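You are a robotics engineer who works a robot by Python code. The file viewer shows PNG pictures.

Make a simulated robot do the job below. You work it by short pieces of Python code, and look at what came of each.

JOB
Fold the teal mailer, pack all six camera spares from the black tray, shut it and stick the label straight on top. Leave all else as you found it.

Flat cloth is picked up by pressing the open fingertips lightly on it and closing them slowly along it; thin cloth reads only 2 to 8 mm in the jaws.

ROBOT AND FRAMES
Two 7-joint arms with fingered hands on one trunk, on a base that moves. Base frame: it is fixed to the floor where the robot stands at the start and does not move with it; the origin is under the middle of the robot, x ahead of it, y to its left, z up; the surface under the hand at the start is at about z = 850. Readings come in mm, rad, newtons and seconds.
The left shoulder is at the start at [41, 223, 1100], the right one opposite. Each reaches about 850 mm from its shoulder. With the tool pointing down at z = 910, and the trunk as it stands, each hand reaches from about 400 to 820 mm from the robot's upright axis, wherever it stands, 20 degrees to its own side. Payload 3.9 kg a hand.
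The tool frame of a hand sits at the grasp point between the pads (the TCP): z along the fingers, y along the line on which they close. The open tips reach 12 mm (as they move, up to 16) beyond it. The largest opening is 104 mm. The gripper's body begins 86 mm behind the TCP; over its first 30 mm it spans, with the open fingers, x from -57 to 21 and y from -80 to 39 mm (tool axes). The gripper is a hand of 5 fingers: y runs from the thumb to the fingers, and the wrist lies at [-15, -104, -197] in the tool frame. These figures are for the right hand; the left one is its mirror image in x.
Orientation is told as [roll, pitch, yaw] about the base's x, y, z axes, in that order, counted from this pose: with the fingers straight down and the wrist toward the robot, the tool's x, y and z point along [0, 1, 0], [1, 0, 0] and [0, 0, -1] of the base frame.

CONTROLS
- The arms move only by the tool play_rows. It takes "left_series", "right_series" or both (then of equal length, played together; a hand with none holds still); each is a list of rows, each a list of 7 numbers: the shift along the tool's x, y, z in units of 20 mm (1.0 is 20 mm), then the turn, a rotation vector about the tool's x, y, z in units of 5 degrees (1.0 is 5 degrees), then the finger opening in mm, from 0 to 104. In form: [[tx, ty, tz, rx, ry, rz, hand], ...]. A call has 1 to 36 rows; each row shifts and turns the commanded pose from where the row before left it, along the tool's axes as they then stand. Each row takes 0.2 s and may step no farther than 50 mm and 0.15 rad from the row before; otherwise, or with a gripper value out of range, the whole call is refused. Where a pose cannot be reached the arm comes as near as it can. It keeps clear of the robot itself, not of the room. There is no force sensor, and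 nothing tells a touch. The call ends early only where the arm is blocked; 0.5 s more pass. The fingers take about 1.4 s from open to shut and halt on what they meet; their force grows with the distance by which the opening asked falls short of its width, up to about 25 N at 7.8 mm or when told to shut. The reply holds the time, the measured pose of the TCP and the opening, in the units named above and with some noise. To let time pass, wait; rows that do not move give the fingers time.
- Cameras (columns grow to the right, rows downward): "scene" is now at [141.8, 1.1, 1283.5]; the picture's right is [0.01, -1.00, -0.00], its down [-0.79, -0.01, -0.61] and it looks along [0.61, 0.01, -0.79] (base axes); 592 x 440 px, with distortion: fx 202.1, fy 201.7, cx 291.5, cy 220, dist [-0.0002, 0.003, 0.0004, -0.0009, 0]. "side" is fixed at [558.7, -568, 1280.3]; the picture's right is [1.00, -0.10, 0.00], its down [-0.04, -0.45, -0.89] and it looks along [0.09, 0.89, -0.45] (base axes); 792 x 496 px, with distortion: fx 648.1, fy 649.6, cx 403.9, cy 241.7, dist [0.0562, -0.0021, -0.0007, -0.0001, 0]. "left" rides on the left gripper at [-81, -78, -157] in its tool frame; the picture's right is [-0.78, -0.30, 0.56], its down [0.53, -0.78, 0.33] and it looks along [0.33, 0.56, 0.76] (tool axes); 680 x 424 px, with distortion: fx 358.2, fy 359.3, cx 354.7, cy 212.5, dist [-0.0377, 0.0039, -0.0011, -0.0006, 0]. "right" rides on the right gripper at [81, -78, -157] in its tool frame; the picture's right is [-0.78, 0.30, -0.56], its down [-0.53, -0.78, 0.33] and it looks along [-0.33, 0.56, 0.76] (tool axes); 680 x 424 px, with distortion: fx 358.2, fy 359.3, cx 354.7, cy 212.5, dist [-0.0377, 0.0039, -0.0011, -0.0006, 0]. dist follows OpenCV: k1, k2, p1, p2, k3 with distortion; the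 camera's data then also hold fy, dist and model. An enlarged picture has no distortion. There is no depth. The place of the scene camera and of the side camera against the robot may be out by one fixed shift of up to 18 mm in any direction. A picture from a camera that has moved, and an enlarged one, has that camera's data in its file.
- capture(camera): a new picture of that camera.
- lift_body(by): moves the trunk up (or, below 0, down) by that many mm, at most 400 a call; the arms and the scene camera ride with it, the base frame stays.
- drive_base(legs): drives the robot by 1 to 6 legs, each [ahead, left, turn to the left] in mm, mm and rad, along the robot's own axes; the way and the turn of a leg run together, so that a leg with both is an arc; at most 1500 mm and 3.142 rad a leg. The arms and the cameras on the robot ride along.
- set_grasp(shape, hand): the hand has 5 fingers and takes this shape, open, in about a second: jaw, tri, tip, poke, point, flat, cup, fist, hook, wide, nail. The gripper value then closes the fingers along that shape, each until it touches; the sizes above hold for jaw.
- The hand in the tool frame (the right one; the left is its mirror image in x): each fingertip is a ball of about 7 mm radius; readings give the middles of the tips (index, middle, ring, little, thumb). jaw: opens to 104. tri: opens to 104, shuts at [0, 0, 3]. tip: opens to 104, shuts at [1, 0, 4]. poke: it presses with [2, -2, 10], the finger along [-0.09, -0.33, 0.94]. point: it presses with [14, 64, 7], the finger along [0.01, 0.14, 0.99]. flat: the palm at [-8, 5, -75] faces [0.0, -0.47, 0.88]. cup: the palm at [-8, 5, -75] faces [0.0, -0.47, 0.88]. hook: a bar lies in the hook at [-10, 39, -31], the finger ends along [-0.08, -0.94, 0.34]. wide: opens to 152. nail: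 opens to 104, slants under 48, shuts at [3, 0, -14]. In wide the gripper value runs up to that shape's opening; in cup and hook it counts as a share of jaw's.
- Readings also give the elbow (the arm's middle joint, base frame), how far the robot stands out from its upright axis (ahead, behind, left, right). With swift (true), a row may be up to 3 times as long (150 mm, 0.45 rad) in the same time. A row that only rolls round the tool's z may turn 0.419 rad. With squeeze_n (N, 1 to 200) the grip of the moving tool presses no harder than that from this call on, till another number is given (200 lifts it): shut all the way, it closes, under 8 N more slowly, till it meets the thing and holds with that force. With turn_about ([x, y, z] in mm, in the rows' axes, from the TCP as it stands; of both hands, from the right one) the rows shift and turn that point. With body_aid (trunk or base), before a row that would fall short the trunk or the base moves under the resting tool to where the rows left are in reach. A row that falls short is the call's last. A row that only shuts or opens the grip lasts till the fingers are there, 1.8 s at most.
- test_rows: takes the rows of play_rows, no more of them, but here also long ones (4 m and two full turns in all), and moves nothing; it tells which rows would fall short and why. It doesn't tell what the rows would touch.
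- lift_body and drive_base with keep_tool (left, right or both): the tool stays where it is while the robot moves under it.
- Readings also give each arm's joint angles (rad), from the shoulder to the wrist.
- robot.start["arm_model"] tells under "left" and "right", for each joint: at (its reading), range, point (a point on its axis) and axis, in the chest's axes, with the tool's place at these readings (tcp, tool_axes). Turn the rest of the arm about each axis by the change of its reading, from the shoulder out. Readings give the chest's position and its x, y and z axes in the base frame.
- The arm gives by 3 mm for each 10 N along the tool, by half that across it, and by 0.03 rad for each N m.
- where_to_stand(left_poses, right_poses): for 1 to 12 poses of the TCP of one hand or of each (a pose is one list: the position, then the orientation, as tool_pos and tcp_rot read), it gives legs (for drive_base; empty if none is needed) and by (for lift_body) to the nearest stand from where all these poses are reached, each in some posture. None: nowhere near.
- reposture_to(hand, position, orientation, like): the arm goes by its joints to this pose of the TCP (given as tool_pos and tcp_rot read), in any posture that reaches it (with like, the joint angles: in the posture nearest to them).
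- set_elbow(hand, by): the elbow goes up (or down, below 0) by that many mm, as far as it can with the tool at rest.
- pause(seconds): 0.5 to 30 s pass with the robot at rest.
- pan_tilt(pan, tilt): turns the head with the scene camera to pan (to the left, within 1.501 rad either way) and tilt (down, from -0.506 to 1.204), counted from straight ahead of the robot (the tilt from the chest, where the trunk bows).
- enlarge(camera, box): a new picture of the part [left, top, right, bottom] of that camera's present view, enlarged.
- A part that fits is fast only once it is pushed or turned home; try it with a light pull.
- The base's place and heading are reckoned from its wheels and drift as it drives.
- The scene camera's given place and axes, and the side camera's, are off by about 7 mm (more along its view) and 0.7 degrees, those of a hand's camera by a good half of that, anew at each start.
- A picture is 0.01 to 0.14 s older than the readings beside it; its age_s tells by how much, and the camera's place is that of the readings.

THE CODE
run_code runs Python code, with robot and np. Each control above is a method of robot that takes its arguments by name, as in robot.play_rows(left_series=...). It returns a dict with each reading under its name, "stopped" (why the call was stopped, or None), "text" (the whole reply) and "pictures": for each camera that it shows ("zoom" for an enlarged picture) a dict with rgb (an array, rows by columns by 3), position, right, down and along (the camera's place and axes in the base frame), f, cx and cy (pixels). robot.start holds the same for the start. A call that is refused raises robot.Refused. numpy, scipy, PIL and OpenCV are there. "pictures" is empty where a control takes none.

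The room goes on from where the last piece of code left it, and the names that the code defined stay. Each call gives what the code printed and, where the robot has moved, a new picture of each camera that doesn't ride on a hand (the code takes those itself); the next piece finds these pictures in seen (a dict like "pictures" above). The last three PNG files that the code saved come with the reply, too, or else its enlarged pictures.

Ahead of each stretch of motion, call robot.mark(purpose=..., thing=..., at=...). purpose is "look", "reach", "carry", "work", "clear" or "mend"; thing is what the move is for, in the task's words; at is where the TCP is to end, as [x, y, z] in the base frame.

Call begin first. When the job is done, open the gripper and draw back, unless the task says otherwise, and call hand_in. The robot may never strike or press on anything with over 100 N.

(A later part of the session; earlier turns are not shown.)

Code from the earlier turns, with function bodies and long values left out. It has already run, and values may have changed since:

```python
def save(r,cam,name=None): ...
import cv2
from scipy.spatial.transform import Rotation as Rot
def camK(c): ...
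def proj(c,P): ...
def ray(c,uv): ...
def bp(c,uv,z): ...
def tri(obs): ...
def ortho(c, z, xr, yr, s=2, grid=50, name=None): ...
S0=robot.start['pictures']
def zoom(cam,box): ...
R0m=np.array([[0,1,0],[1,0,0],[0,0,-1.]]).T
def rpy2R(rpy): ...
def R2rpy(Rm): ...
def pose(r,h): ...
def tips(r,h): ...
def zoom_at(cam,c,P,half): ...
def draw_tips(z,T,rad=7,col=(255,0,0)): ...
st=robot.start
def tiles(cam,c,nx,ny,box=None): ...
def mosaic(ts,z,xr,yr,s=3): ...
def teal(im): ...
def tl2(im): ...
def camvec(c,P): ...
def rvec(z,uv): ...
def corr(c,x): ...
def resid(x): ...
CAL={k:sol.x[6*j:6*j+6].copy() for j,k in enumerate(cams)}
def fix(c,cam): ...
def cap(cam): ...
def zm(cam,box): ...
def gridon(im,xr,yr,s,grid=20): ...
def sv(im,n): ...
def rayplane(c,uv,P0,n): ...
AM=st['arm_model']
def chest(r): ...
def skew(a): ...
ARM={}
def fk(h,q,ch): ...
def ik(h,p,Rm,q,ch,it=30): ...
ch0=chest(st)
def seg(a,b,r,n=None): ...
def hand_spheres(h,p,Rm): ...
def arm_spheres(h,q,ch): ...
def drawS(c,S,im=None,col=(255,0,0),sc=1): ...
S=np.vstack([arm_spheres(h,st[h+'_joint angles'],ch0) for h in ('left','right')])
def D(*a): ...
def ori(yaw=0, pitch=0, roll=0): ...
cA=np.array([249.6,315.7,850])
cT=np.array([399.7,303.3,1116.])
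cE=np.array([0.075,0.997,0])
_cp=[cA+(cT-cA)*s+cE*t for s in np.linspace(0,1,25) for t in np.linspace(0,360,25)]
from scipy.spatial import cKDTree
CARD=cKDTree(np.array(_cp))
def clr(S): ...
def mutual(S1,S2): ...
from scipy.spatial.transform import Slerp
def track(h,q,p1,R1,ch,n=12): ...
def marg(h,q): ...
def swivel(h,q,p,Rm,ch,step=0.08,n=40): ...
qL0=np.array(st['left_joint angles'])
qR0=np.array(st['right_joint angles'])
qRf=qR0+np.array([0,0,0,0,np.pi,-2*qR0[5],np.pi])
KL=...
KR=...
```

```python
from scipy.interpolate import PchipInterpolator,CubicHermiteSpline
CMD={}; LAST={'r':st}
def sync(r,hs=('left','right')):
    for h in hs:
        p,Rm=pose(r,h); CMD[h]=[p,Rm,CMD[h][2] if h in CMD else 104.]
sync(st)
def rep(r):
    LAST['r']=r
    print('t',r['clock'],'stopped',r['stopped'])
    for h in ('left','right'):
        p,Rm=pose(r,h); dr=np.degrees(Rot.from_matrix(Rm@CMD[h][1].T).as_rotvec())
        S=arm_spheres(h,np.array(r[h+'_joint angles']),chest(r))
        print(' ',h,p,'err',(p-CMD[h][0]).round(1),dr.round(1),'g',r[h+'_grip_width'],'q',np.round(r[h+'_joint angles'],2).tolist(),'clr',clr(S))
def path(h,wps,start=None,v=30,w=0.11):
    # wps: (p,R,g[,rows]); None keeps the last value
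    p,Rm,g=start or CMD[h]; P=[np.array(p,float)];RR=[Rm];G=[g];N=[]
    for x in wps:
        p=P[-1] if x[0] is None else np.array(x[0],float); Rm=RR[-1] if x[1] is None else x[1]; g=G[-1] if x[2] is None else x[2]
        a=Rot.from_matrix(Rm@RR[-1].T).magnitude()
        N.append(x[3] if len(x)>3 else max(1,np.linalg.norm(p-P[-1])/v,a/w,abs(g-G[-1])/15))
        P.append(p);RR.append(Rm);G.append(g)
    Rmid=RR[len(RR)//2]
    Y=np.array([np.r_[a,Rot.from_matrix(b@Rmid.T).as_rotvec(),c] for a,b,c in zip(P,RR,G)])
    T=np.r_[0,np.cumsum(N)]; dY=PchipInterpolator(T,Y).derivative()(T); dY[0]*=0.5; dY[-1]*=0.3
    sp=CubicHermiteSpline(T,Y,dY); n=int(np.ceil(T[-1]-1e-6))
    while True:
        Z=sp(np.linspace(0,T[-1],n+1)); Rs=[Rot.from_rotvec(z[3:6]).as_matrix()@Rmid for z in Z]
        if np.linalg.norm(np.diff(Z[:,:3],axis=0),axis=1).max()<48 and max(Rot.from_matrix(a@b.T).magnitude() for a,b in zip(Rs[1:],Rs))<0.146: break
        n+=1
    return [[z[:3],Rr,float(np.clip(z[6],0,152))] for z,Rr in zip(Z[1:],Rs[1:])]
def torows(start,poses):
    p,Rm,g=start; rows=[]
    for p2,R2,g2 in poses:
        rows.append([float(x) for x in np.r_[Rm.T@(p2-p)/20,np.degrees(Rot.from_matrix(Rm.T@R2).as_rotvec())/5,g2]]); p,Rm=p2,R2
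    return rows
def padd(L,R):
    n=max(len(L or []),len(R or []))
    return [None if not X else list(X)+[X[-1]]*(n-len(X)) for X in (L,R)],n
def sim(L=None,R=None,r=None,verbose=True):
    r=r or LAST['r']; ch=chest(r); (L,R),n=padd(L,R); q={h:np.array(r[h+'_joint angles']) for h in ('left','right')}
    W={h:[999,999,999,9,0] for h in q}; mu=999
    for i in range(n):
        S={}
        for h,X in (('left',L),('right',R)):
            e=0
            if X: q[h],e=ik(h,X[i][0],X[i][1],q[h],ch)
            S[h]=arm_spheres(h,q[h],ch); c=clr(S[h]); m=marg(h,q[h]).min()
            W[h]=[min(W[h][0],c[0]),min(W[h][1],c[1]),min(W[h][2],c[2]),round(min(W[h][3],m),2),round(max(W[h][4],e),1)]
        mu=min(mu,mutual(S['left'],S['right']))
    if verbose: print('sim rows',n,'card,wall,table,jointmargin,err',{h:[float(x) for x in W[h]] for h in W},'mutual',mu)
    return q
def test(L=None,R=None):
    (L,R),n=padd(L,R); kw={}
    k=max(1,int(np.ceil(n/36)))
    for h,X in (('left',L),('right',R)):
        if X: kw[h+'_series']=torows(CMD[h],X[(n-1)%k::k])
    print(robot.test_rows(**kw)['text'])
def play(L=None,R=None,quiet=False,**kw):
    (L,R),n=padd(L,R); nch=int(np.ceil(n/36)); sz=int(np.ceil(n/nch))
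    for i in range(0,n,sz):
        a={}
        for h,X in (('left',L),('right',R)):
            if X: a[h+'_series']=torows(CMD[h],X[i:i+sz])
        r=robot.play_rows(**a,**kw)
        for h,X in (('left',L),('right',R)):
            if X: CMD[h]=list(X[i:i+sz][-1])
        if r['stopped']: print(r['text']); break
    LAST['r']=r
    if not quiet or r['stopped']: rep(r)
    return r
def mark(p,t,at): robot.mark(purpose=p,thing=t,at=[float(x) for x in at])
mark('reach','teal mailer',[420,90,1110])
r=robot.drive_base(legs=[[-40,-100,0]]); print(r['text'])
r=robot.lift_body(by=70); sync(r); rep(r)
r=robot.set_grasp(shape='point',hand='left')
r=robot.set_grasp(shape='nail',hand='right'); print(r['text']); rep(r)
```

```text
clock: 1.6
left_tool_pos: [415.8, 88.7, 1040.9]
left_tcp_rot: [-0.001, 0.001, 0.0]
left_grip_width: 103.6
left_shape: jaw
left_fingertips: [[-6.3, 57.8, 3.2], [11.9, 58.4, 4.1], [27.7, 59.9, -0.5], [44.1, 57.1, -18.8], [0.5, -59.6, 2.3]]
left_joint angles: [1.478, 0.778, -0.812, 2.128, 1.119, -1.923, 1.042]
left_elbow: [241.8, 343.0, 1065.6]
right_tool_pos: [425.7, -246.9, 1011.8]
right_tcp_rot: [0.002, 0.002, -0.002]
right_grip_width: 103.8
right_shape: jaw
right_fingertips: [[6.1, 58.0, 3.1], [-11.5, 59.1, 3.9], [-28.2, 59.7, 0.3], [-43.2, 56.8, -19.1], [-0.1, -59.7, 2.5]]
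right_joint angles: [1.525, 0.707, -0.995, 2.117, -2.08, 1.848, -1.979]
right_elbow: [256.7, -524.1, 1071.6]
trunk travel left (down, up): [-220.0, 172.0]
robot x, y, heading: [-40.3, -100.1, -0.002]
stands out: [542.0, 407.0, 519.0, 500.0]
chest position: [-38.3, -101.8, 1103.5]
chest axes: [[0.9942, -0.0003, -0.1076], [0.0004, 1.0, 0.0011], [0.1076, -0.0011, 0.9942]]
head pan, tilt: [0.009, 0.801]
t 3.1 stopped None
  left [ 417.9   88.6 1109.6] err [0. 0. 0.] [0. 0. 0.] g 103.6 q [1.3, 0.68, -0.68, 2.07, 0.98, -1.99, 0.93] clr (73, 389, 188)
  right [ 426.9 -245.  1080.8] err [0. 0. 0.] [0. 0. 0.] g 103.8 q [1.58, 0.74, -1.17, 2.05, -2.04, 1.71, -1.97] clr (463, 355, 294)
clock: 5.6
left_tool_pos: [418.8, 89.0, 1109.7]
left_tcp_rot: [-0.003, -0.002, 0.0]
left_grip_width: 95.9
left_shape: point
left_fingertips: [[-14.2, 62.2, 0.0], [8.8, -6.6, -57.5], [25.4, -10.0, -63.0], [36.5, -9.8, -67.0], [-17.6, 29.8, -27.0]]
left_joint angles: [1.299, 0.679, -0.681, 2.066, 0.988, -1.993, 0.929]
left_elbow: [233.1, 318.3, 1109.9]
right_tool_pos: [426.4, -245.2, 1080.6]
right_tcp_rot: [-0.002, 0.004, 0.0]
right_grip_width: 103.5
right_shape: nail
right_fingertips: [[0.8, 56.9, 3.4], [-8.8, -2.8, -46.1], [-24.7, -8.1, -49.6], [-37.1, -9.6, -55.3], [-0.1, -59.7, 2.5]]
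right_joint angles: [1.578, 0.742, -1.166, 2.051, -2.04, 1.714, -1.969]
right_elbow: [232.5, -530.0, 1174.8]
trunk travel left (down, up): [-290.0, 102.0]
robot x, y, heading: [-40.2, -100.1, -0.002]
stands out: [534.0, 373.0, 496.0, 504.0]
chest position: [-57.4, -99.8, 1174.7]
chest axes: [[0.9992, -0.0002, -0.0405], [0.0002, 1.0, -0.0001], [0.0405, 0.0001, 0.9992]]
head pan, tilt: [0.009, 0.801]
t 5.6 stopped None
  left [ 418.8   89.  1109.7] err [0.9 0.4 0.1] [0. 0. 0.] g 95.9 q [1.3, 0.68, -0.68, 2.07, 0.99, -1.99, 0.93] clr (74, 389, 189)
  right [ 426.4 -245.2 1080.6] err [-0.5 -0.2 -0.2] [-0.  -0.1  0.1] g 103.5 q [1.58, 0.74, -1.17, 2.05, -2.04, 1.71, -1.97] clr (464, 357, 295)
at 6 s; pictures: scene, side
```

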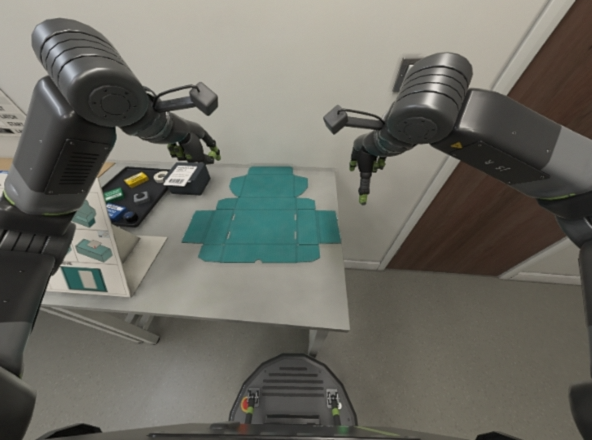

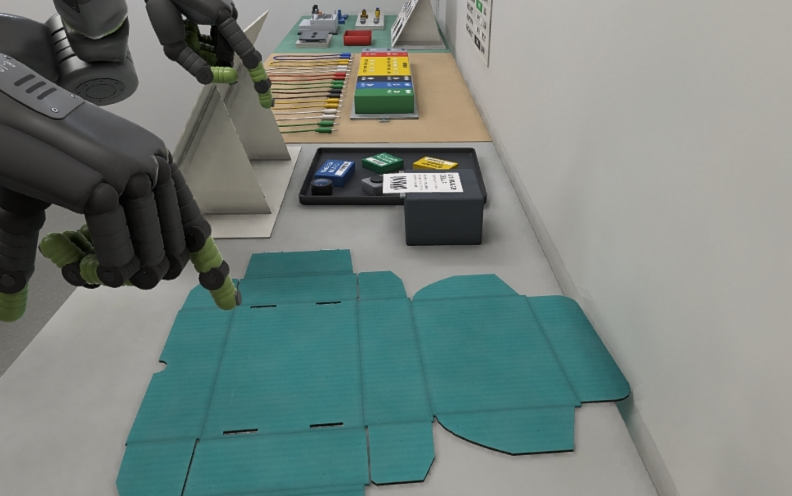

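```python
za=zm('side',[100,0,310,131]); 
zb=zm('side',[0,100,380,338])
zc=zm('scene',[90,150,220,247])
xr=(340,840);yr=(-280,280)
sv(gridon(ortho(zm('scene',[175,155,350,285]),853.3,xr,yr,2,0),xr,yr,2,20),'c.png')
sv(np.vstack([za['rgb'],zb['rgb']]),'a.png'); sv(zc['rgb'],'b.png')
```

```text
at 6 s; pictures: c.png, a.png, b.png
```

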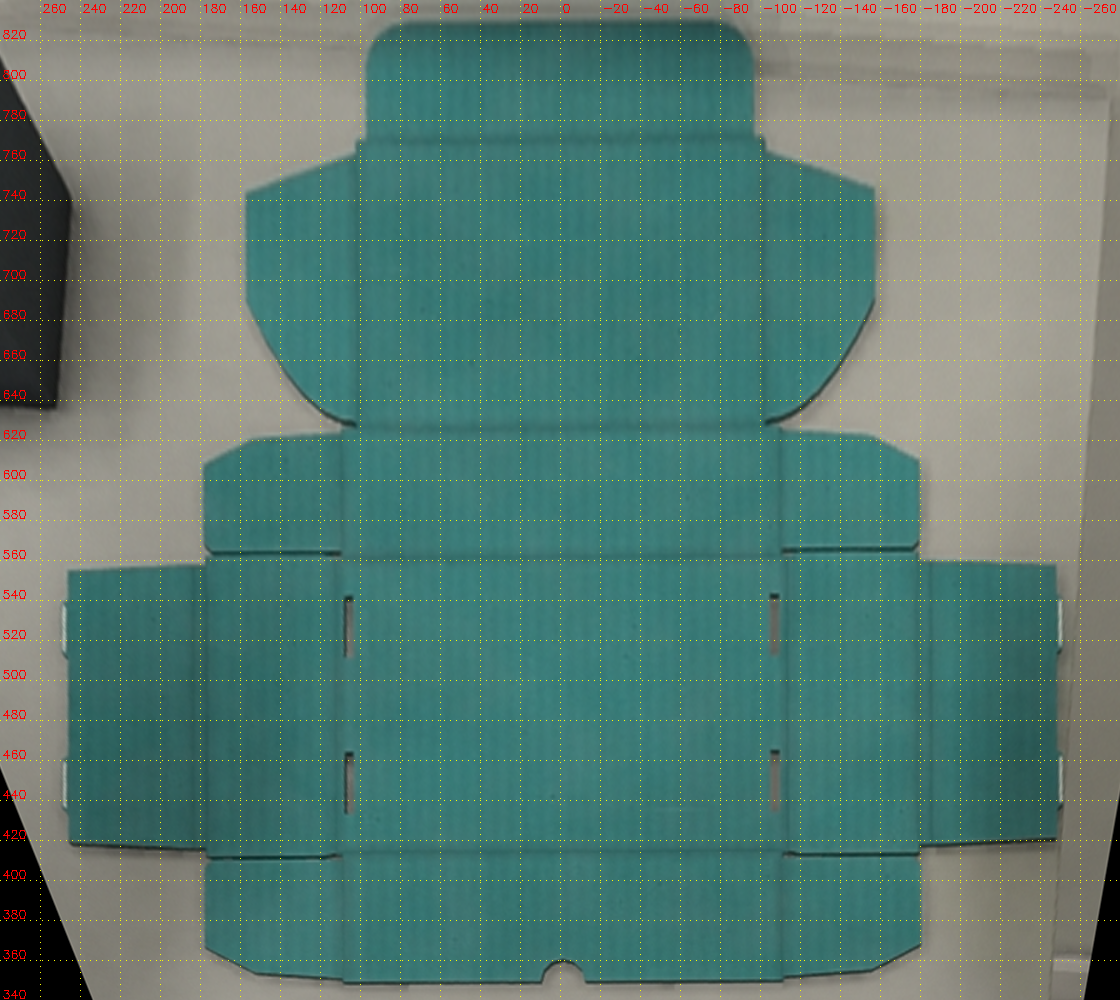

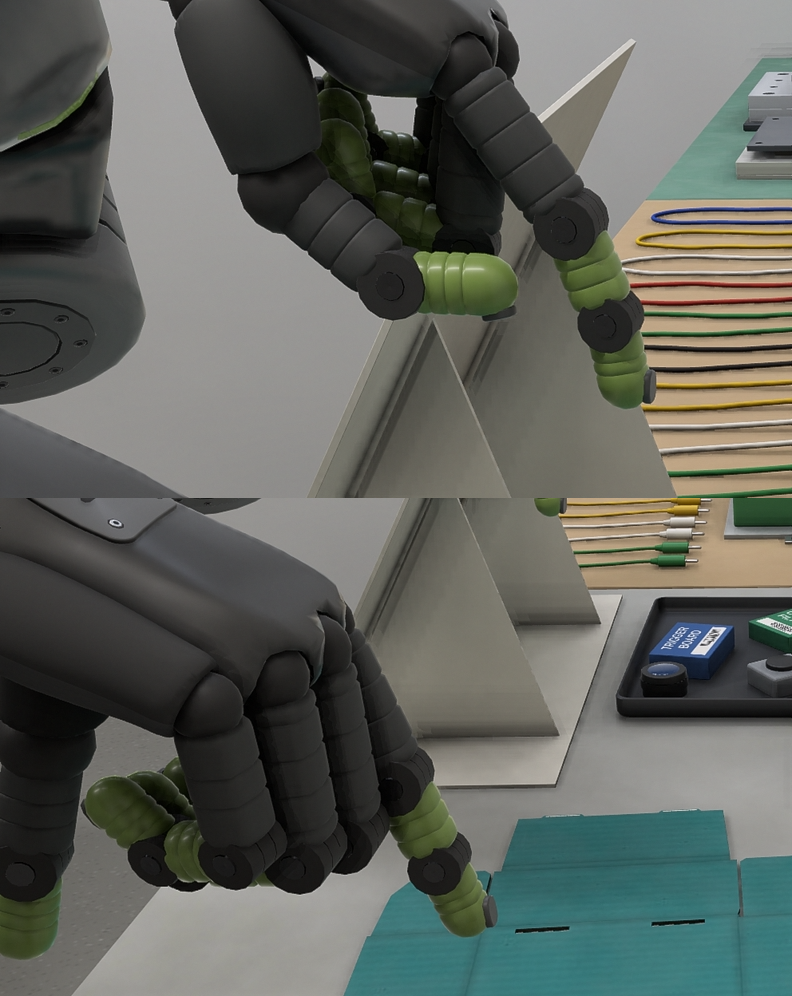

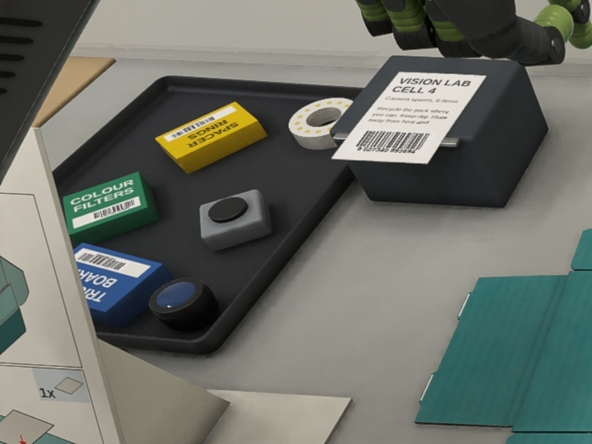

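```python
r=LAST['r']; ch=chest(r); qL=np.array(r['left_joint angles']); qR=np.array(r['right_joint angles'])
pR1=np.array([365,-110,970.]); RR1=ori(0,-15)
qf=qR+np.array([0,0,0,0,np.pi,-2*qR[5],np.pi])
sw=swivel('right',qf,pR1,RR1,ch,0.2,12)
for q in sw: print(q.round(2),round(marg('right',q).min(),2),fk('right',q,ch)[2][3].round(0))
IDXL=np.array([-14.2,62.2,0.0])
def at(P,Rm,off): return np.array(P,float)-Rm@np.array(off,float)
RL1=ori(-70,3); pL1=at([495,10,862],RL1,IDXL)
Lp=path('left',[(pL1+[0,0,50],RL1,None),(pL1,None,None,4)])
q=sim(L=Lp); print(q['left'].round(2),fk('left',q['left'],ch)[2][3].round(0))
for x in swivel('left',q['left'],pL1,RL1,ch,0.2,12): print(x.round(2),round(marg('left',x).min(),2),fk('left',x,ch)[2][3].round(0),clr(arm_spheres('left',x,ch)))
```

```text
[ 2.6  -0.33 -2.51  2.25  0.89 -0.81  2.82] 0.05 [ 163. -207. 1421.]
[ 2.52 -0.23 -2.46  2.25  0.91 -0.92  2.71] 0.1 [ 187. -236. 1414.]
[ 2.44 -0.14 -2.41  2.25  0.91 -1.02  2.61] 0.16 [ 210. -266. 1402.]
[ 2.35 -0.05 -2.34  2.25  0.91 -1.13  2.52] 0.22 [ 231. -294. 1384.]
[ 2.26  0.04 -2.27  2.25  0.89 -1.23  2.43] 0.26 [ 249. -321. 1362.]
[ 2.16  0.11 -2.2   2.25  0.86 -1.33  2.34] 0.26 [ 265. -344. 1336.]
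[ 2.06  0.18 -2.11  2.25  0.83 -1.43  2.25] 0.26 [ 278. -365. 1307.]
[ 1.96  0.24 -2.02  2.25  0.79 -1.52  2.17] 0.26 [ 287. -382. 1275.]
[ 1.85  0.28 -1.93  2.25  0.74 -1.61  2.08] 0.26 [ 293. -396. 1242.]
[ 1.74  0.32 -1.83  2.25  0.69 -1.68  1.99] 0.26 [ 296. -407. 1209.]
[ 1.63  0.34 -1.74  2.25  0.63 -1.76  1.89] 0.25 [ 296. -413. 1175.]
[ 1.51  0.35 -1.64  2.25  0.56 -1.82  1.8 ] 0.19 [ 294. -417. 1142.]
[ 1.4   0.35 -1.54  2.25  0.49 -1.88  1.7 ] 0.13 [ 289. -418. 1110.]
[ 1.3   0.34 -1.44  2.25  0.42 -1.92  1.59] 0.08 [ 281. -415. 1079.]
[ 1.19  0.33 -1.35  2.25  0.33 -1.96  1.49] 0.04 [ 271. -410. 1049.]
sim rows 16 card,wall,table,jointmargin,err {'left': [13.0, 287.0, 74.0, 0.1, 0.0], 'right': [464.0, 357.0, 295.0, 0.29, 0.0]} mutual 127
[ 0.92  0.61 -0.77  1.43  1.35 -1.34 -0.7 ] [ 203.  301. 1010.]
[ 1.85  0.63 -2.34  1.43  2.51 -0.57 -1.04] 0.23 [ 250.  304. 1226.] (32, 287, 74)
[ 1.8   0.66 -2.24  1.43  2.38 -0.61 -0.95] 0.33 [ 246.  313. 1212.] (27, 287, 74)
[ 1.74  0.7  -2.13  1.43  2.25 -0.66 -0.88] 0.44 [ 242.  320. 1197.] (22, 287, 74)
[ 1.67  0.73 -2.01  1.43  2.14 -0.71 -0.82] 0.56 [ 238.  327. 1180.] (19, 287, 74)
[ 1.59  0.75 -1.88  1.43  2.03 -0.77 -0.78] 0.68 [ 234.  332. 1163.] (15, 287, 74)
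[ 1.51  0.76 -1.75  1.43  1.93 -0.83 -0.74] 0.82 [ 229.  335. 1145.] (12, 287, 74)
[ 1.42  0.77 -1.61  1.43  1.84 -0.9  -0.71] 0.95 [ 225.  337. 1126.] (10, 287, 74)
[ 1.33  0.77 -1.47  1.43  1.75 -0.96 -0.69] 1.04 [ 221.  336. 1107.] (8, 287, 74)
[ 1.24  0.76 -1.33  1.43  1.67 -1.03 -0.68] 0.97 [ 217.  334. 1088.] (7, 287, 74)
[ 1.16  0.74 -1.19  1.43  1.59 -1.11 -0.67] 0.9 [ 213.  329. 1069.] (8, 287, 74)
[ 1.07  0.71 -1.05  1.43  1.51 -1.18 -0.68] 0.83 [ 210.  323. 1049.] (9, 287, 74)
[ 1.    0.67 -0.91  1.43  1.43 -1.26 -0.68] 0.75 [ 206.  313. 1030.] (11, 287, 74)
[ 0.92  0.61 -0.77  1.43  1.35 -1.34 -0.7 ] 0.67 [ 203.  301. 1010.] (13, 287, 74)
[ 0.86  0.55 -0.64  1.43  1.26 -1.42 -0.72] 0.59 [201. 285. 992.] (19, 287, 74)
[ 0.81  0.49 -0.51  1.43  1.17 -1.51 -0.75] 0.5 [199. 267. 975.] (28, 287, 59)
[ 0.77  0.41 -0.39  1.43  1.07 -1.59 -0.79] 0.42 [197. 247. 960.] (40, 287, 47)
[ 0.74  0.33 -0.28  1.43  0.97 -1.67 -0.84] 0.34 [197. 224. 948.] (55, 287, 37)
[ 0.72  0.25 -0.17  1.43  0.86 -1.74 -0.9 ] 0.27 [197. 199. 939.] (72, 287, 31)
[ 0.71  0.16 -0.06  1.43  0.75 -1.81 -0.96] 0.2 [198. 174. 933.] (90, 287, 28)
[ 0.71  0.08  0.04  1.43  0.63 -1.86 -1.04] 0.14 [199. 149. 930.] (102, 287, 25)
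[ 0.72 -0.01  0.15  1.43  0.51 -1.91 -1.12] 0.1 [202. 124. 931.] (101, 287, 26)
[ 0.73 -0.08  0.24  1.43  0.39 -1.95 -1.2 ] 0.06 [205. 100. 935.] (100, 287, 29)
at 6 s; pictures: none, as the robot has not moved
```

```python
xr=(170,850);yr=(-320,340)
tt=[fix(t,'scene') for t in tiles('scene',S0['scene'],2,2,[110,150,370,345])]
sv(gridon(mosaic(tt,850.5,xr,yr,1.6),xr,yr,1.6,20),'c.png')
```

```text
at 6 s; pictures: c.png
```

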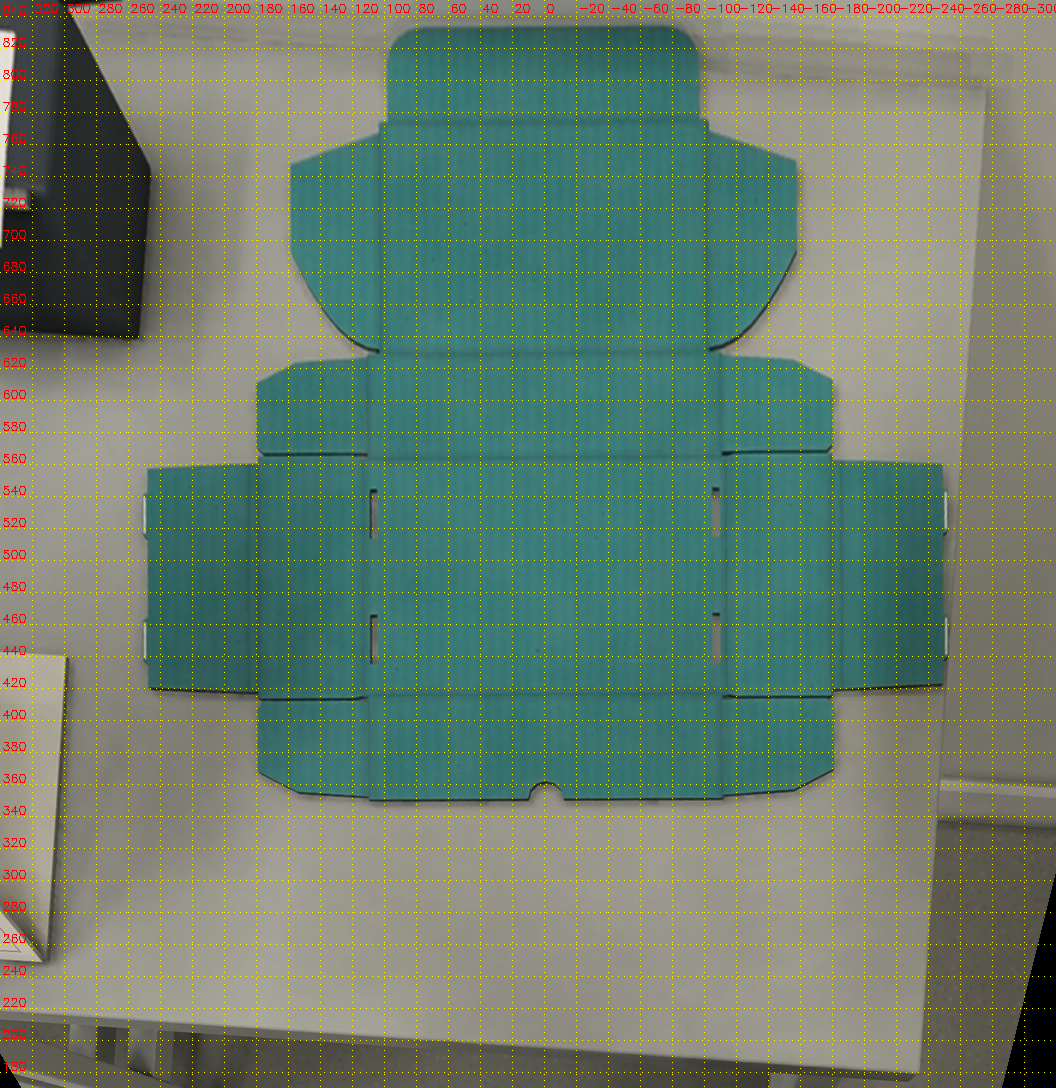

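```python
mark('reach','teal mailer',[440,0,861])
r=robot.drive_base(legs=[[-130,0,0]]); sync(r); rep(r); print(r['robot x, y, heading'])
ch=chest(r); qL=np.array(r['left_joint angles']); qR=np.array(r['right_joint angles'])
IDXR=np.array([0.8,56.9,3.4]); THR=np.array([-0.1,-59.7,2.5])
RR1=ori(50,-30); pR1=at([490,-330,930],RR1,IDXR); print(pR1)
qf=qR+np.array([0,0,0,0,np.pi,-2*qR[5],np.pi])
q1,e,_=track('right',qf,pR1,RR1,ch)
sw=swivel('right',q1,pR1,RR1,ch,0.2,12)
for q in sw: print(q.round(2),round(marg('right',q).min(),2),fk('right',q,ch)[2][3].round(0))
RL1=ori(-20,3); pL1=at([500,-35,864],RL1,IDXL)
Lp=path('left',[(pL1+[-10,5,45],RL1,104),(pL1,None,None,4)])
q=sim(L=Lp+path('left',[(pL1+[-185,-125,0],None,None)],start=Lp[-1])); print(q['left'].round(2))
```

```text
t 7.6 stopped None
  left [ 287.2   88.4 1109.8] err [0. 0. 0.] [0. 0. 0.] g 95.9 q [1.3, 0.68, -0.68, 2.06, 0.99, -2.0, 0.93] clr (186, 519, 320)
  right [ 296.1 -246.  1081. ] err [0. 0. 0.] [0. 0. 0.] g 104.0 q [1.58, 0.74, -1.17, 2.05, -2.04, 1.71, -1.97] clr (496, 486, 295)
[-173.9, -100.3, -0.004]
[ 457.846 -369.565  904.494]
[ 1.31  0.9  -1.55  1.11  2.77 -0.63 -1.5 ] 0.1 [  60. -568. 1108.]
[ 1.24  0.9  -1.43  1.11  2.64 -0.65 -1.43] 0.22 [  57. -567. 1096.]
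[ 1.17  0.89 -1.3   1.11  2.52 -0.67 -1.36] 0.34 [  54. -565. 1084.]
[ 1.11  0.87 -1.18  1.11  2.4  -0.7  -1.3 ] 0.46 [  51. -563. 1072.]
[ 1.04  0.85 -1.05  1.11  2.28 -0.74 -1.25] 0.58 [  49. -559. 1058.]
[ 0.98  0.82 -0.91  1.11  2.16 -0.78 -1.2 ] 0.7 [  47. -553. 1045.]
[ 0.92  0.79 -0.78  1.11  2.05 -0.83 -1.16] 0.82 [  46. -546. 1031.]
[ 0.87  0.74 -0.65  1.11  1.93 -0.89 -1.13] 0.93 [  45. -537. 1017.]
[ 0.82  0.69 -0.52  1.11  1.82 -0.95 -1.1 ] 1.05 [  45. -526. 1003.]
[ 0.79  0.64 -0.38  1.11  1.7  -1.02 -1.09] 0.99 [  47. -512.  990.]
[ 0.76  0.57 -0.26  1.11  1.59 -1.09 -1.08] 0.92 [  49. -497.  978.]
[ 0.75  0.5  -0.13  1.11  1.47 -1.16 -1.08] 0.84 [  53. -479.  968.]
[ 0.74  0.43 -0.    1.11  1.36 -1.24 -1.1 ] 0.77 [  58. -461.  959.]
[ 0.75  0.36  0.12  1.11  1.24 -1.32 -1.12] 0.69 [  65. -441.  954.]
[ 0.76  0.29  0.24  1.11  1.13 -1.39 -1.15] 0.62 [  72. -421.  951.]
[ 0.78  0.22  0.36  1.11  1.01 -1.46 -1.19] 0.55 [  80. -401.  952.]
[ 0.81  0.15  0.48  1.11  0.89 -1.53 -1.23] 0.48 [  89. -381.  955.]
[ 0.85  0.09  0.6   1.11  0.78 -1.58 -1.29] 0.42 [  98. -363.  962.]
sim rows 21 card,wall,table,jointmargin,err {'left': [135.0, 339.0, 76.0, 0.08, 0.0], 'right': [496.0, 486.0, 295.0, 0.3, 0.0]} mutual 108
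[ 0.89  0.28 -1.11  1.91  0.46 -1.59  0.89]
at 8 s; pictures: scene, side
```

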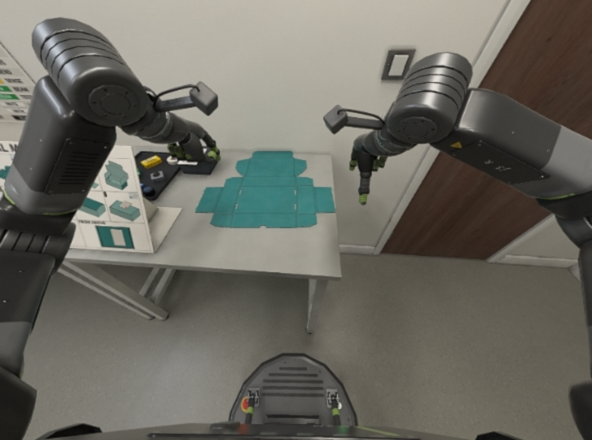

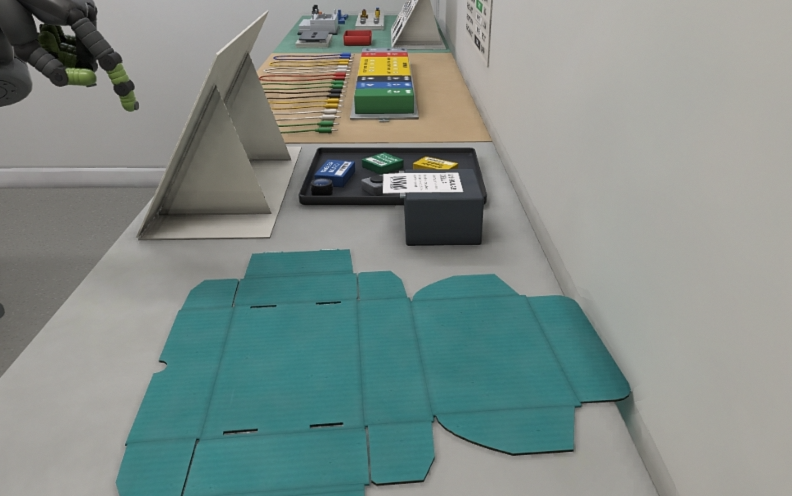

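```python
xr=(340,840);yr=(-280,280)
zz=zm('scene',[185,135,345,254])
sv(gridon(ortho(zz,853.3,xr,yr,2,0),xr,yr,2,20),'c.png')
zk=zm('scene',[0,135,170,262]); sv(zk['rgb'],'a.png')
def lidpath(C,s=160,v=-146,phis=(0,10,30,55,80,100,115)):
    W=[]
    for ph in phis:
        a=np.radians(ph); P=np.array([C[0]+73.5+s*np.cos(a)+10*np.sin(a),C[1]+v,853+s*np.sin(a)-10*np.cos(a)])
        Rm=ori(np.interp(ph,[0,30,90],[55,62,90]),np.interp(ph,[0,60],[-32,-45]))
        W.append((at(P,Rm,IDXR),Rm,104))
    return W
W=lidpath((302,-125))
for q0 in ([1.04,0.85,-1.05,1.11,2.28,-0.74,-1.25],[0.82,0.69,-0.52,1.11,1.82,-0.95,-1.1]):
    q=np.array(q0)
    for p,Rm,g in W:
        q,e,_=track('right',q,p,Rm,ch); print(q.round(2),round(e),round(marg('right',q).min(),2))
```

```text
[ 1.11  0.36 -0.95  0.28  2.36 -1.02 -1.74] 0 0.25
[ 1.15  0.36 -0.94  0.26  2.37 -1.09 -1.75] 0 0.23
[ 1.14  0.47 -0.93  0.47  2.4  -1.13 -1.67] 0 0.44
[ 1.19  0.5  -0.9   0.46  2.44 -1.39 -1.69] 0 0.42
[ 1.16  0.6  -0.91  0.66  2.47 -1.53 -1.62] 0 0.39
[ 1.05  0.75 -0.88  0.97  2.51 -1.49 -1.56] 0 0.35
[ 0.93  0.87 -0.86  1.2   2.55 -1.39 -1.56] 0 0.31
[ 1.07  0.31 -0.49  0.28  1.9  -1.08 -1.7 ] 0 0.25
[ 1.11  0.32 -0.48  0.26  1.91 -1.15 -1.71] 0 0.23
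[ 1.07  0.4  -0.46  0.47  1.94 -1.22 -1.6 ] 0 0.44
[ 1.12  0.42 -0.44  0.46  2.   -1.48 -1.62] 0 0.42
[ 1.06  0.49 -0.44  0.66  2.06 -1.64 -1.53] 0 0.36
[ 0.9   0.59 -0.4   0.97  2.13 -1.64 -1.42] 0 0.36
[ 0.74  0.67 -0.34  1.2   2.17 -1.58 -1.37] 0 0.43
at 8 s; pictures: c.png, a.png
```

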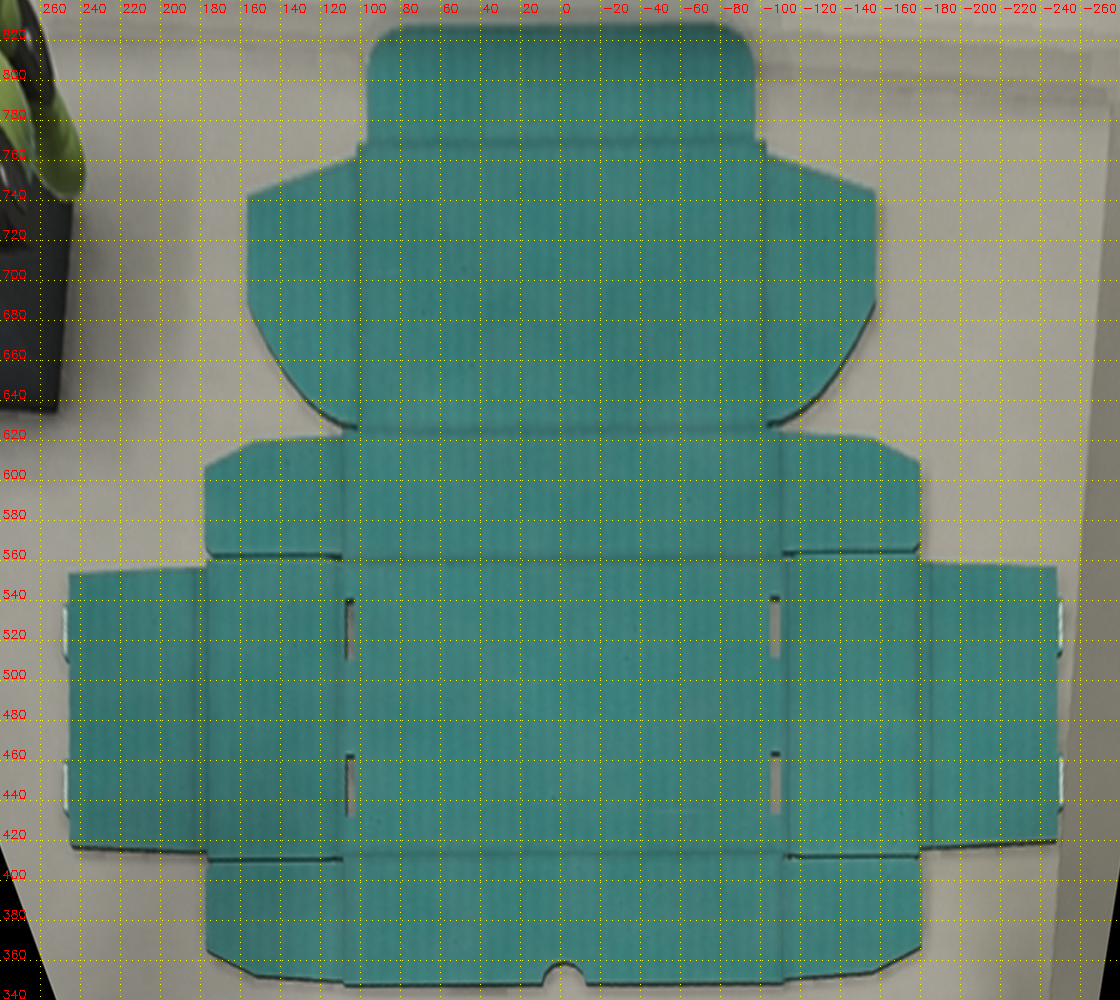

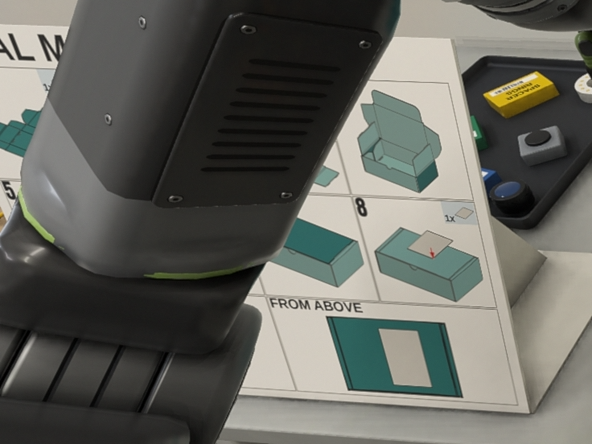

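```python
OFF=np.array([-1,-1.7,0.])   # world -> robot's frame
def fix(c,cam):
    Rm,p=corr(c,CAL[cam]); d=dict(c); d['position']=p+(OFF if cam=='side' else 0); d['right'],d['down'],d['along']=Rm; return d
RR1=ori(45,-32); pR1=at([490,-330,955],RR1,IDXR)
mark('reach','lid of the teal mailer',pR1)
r=robot.reposture_to(hand='right',position=pR1.tolist(),orientation=R2rpy(RR1).tolist(),like=[0.9,0.72,-0.65,1.15,1.85,-0.85,-1.0])
CMD['right']=[pR1,RR1,104.]; rep(r)
RL1=ori(-20,3); IDXL=np.array([-14.2,64,0.]); pL1=at([499,-37,864],RL1,IDXL)
mark('reach','base of the teal mailer',pL1)
Lp=path('left',[(pL1+[-10,5,45],RL1,104),(pL1,None,None,4)])
r=play(L=Lp); print(r['left_fingertips'],tips(r,'left')[0])
z=zm('side',[180,290,380,415])
sv(draw_tips(z,tips(r,'left')),'a.png')
zk=zm('scene',[0,135,170,262]); sv(zk['rgb'],'b.png')
```

```text
t 13.8 stopped None
  left [ 286.4   87.5 1109.9] err [-0.8 -0.9  0.1] [0. 0. 0.] g 95.9 q [1.3, 0.68, -0.68, 2.07, 0.99, -2.0, 0.93] clr (188, 520, 320)
  right [ 454.5 -365.7  927.9] err [-0.7  0.3  0.2] [-0.1  0.1 -0. ] g 104.0 q [0.79, 0.77, -0.55, 1.27, 1.79, -0.8, -0.94] clr (677, 325, 999)
t 17.4 stopped None
  left [442.9  -0.9 870.3] err [-0.9  0.9  3. ] [ 0.2 -0.3  0. ] g 95.9 q [1.09, 0.4, -1.01, 1.32, 0.79, -1.19, 0.41] clr (134, 344, 79)
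  right [ 455.9 -367.   927.9] err [ 0.7 -1.   0.2] [-0.   0.1  0. ] g 104.0 q [0.8, 0.78, -0.57, 1.27, 1.81, -0.79, -0.94] clr (678, 324, 999)
[[-14.2, 62.2, 0.0], [8.8, -6.6, -57.5], [25.4, -10.0, -63.0], [36.5, -9.8, -67.0], [-17.6, 29.8, -27.0]] [496.459 -35.434 867.245]
at 17 s; pictures: scene, side, a.png, b.png
```

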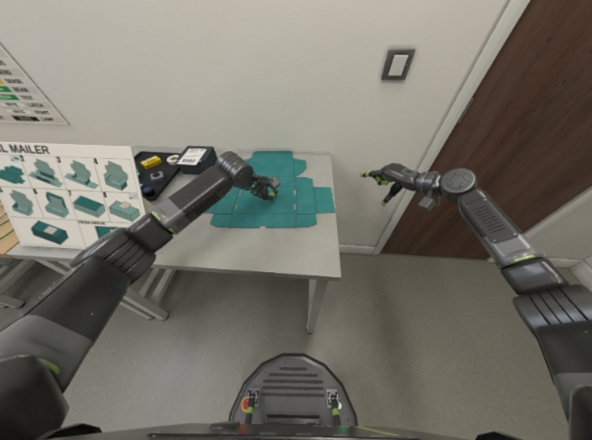

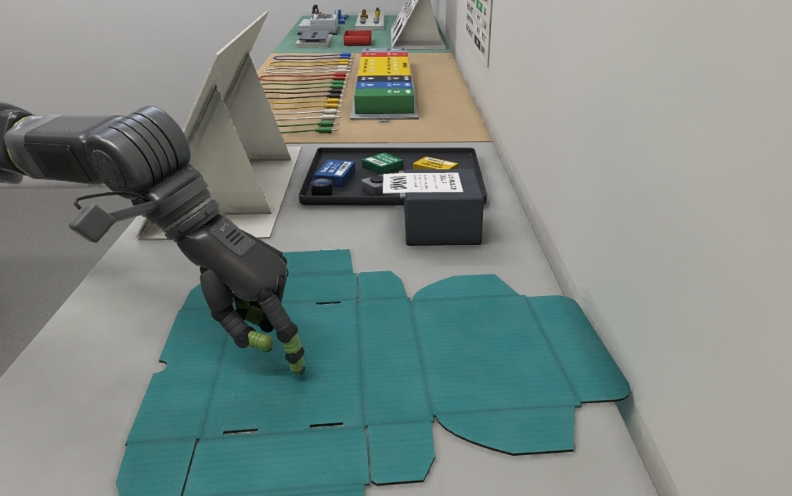

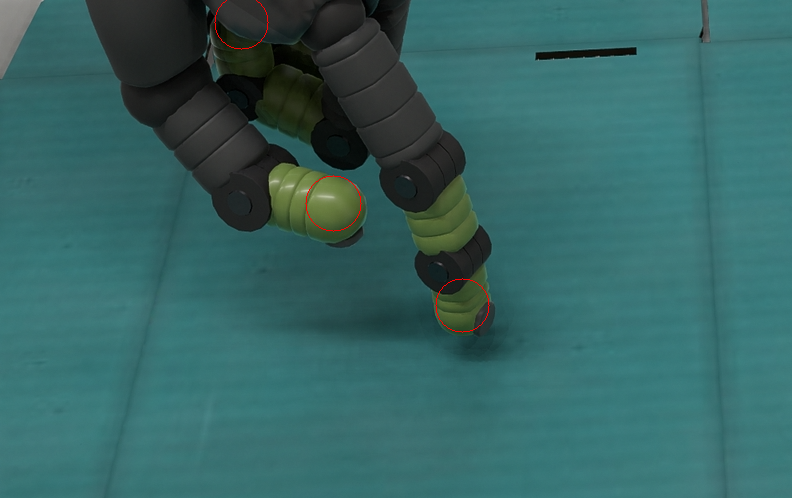

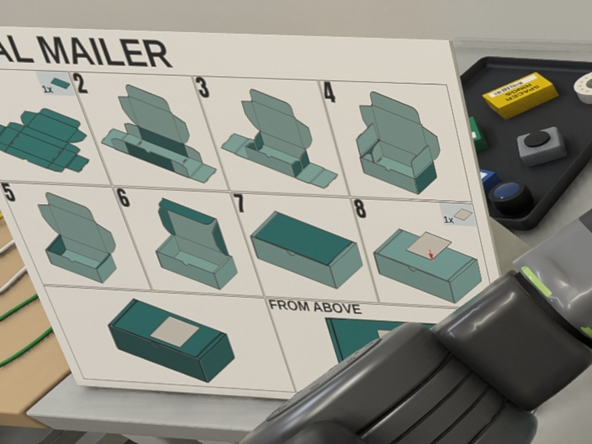

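```python
zk=zm('scene',[20,150,140,240]); sv(cv2.resize(zk['rgb'],None,fx=2,fy=2,interpolation=cv2.INTER_CUBIC),'b.png')
IDXL=np.array([-14.2,62.2,0.])
CMD['left'][0]=np.array(r['left_tool_pos'],float)
p=CMD['left'][0]+[1.5,-1,-10]
mark('work','hold the base of the teal mailer',p)
r=play(L=path('left',[(p,None,None,3)])); print(r['left_fingertips'],tips(r,'left')[0])
z=zm('side',[240,330,360,405])
sv(draw_tips(z,tips(r,'left')),'a.png')
```

```text
t 18.4 stopped None
  left [444.5  -2.5 861.4] err [ 0.1 -0.6  1.1] [ 0.  -0.3 -0.1] g 95.9 q [1.08, 0.39, -1.02, 1.3, 0.78, -1.17, 0.41] clr (135, 343, 71)
  right [ 455.6 -367.   928. ] err [ 0.4 -1.   0.3] [-0.1  0.1 -0. ] g 104.0 q [0.8, 0.78, -0.57, 1.27, 1.81, -0.79, -0.94] clr (678, 325, 999)
[[-14.2, 62.2, 0.0], [8.8, -6.6, -57.5], [25.4, -10.0, -63.0], [36.5, -9.8, -67.0], [-17.6, 29.8, -27.0]] [497.994 -37.143 858.449]
at 18 s; pictures: scene, side, b.png, a.png
```

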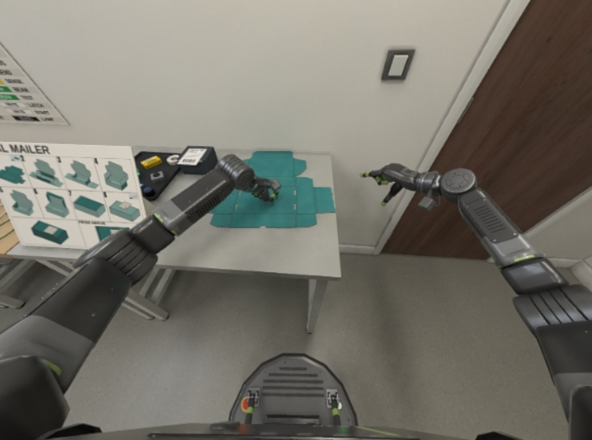

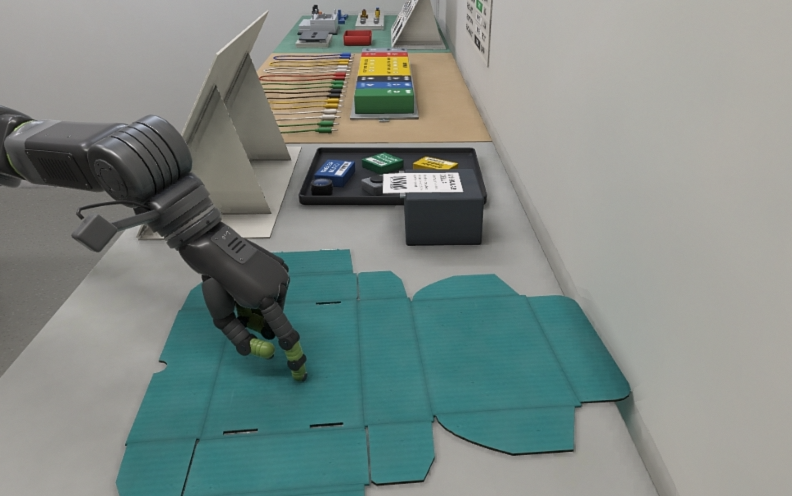

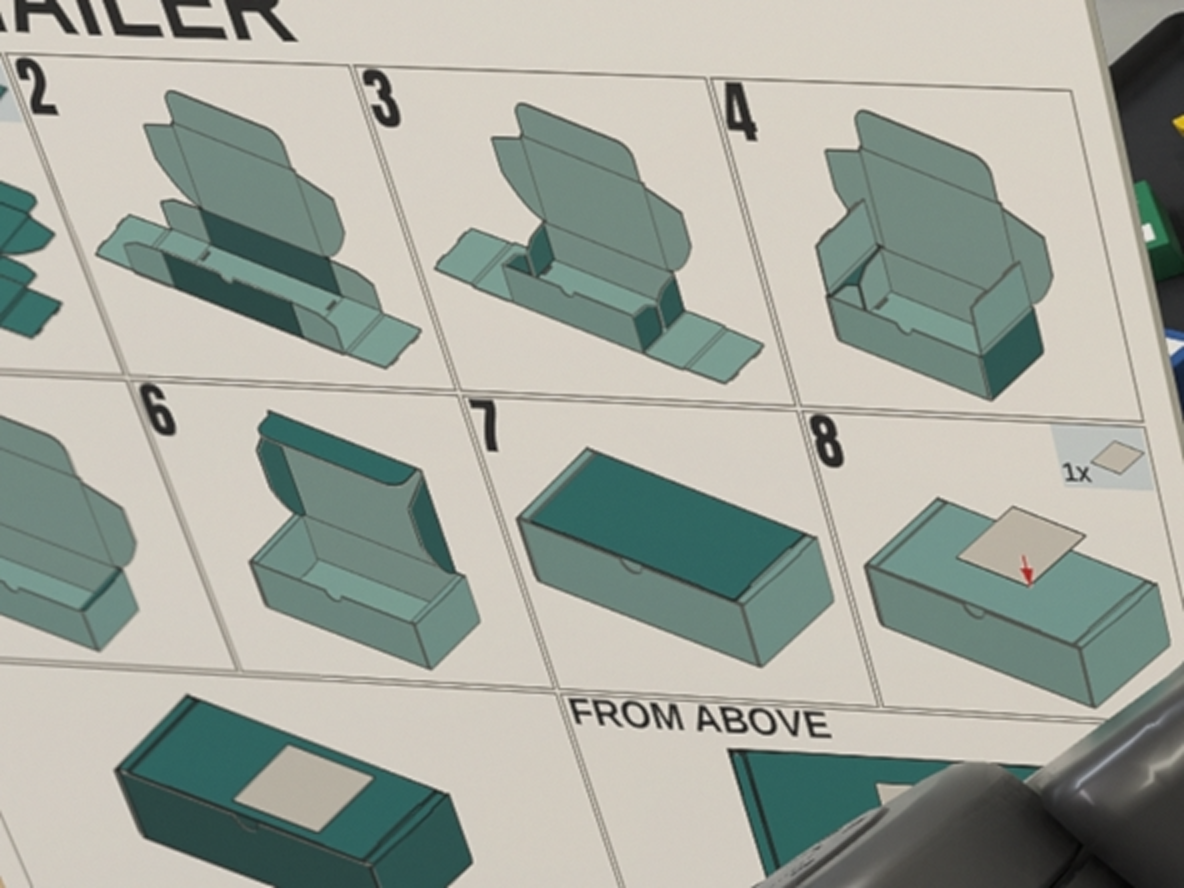

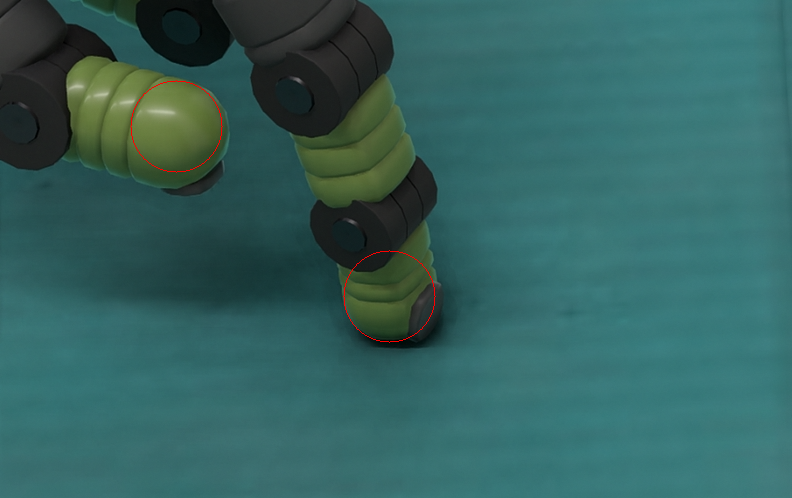

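```python
p0=CMD['left'][0]+[0,0,-2.0]; p1=p0+[-184,-124,0]
mark('carry','teal mailer to the table corner',p1)
Lp=path('left',[(p0,None,None,1)]); Lp+=path('left',[(p1,None,None)],start=Lp[-1],v=18)
r=play(L=Lp); print(r['left_fingertips'],tips(r,'left')[0])
xr=(120,700);yr=(-420,180)
zz=zm('scene',[200,150,400,299])
sv(gridon(ortho(zz,853,xr,yr,2,0),xr,yr,2,20),'c.png')
```

```text
t 21.6 stopped None
  left [ 262.7 -126.6  860.1] err [ 2.3 -0.7  1.8] [-0.4 -0.9  0.2] g 95.9 q [0.92, 0.31, -1.18, 1.91, 0.46, -1.54, 0.96] clr (166, 517, 70)
  right [ 455.6 -367.   927.6] err [ 0.4 -1.  -0.1] [-0.1  0.1 -0. ] g 104.0 q [0.8, 0.78, -0.58, 1.27, 1.81, -0.79, -0.94] clr (678, 323, 999)
[[-13.6, 63.6, 0.4], [8.8, -6.6, -57.5], [25.4, -10.0, -63.0], [36.5, -9.8, -67.0], [-17.6, 29.8, -27.0]] [ 317.904 -160.891  857.502]
at 22 s; pictures: scene, side, c.png
```

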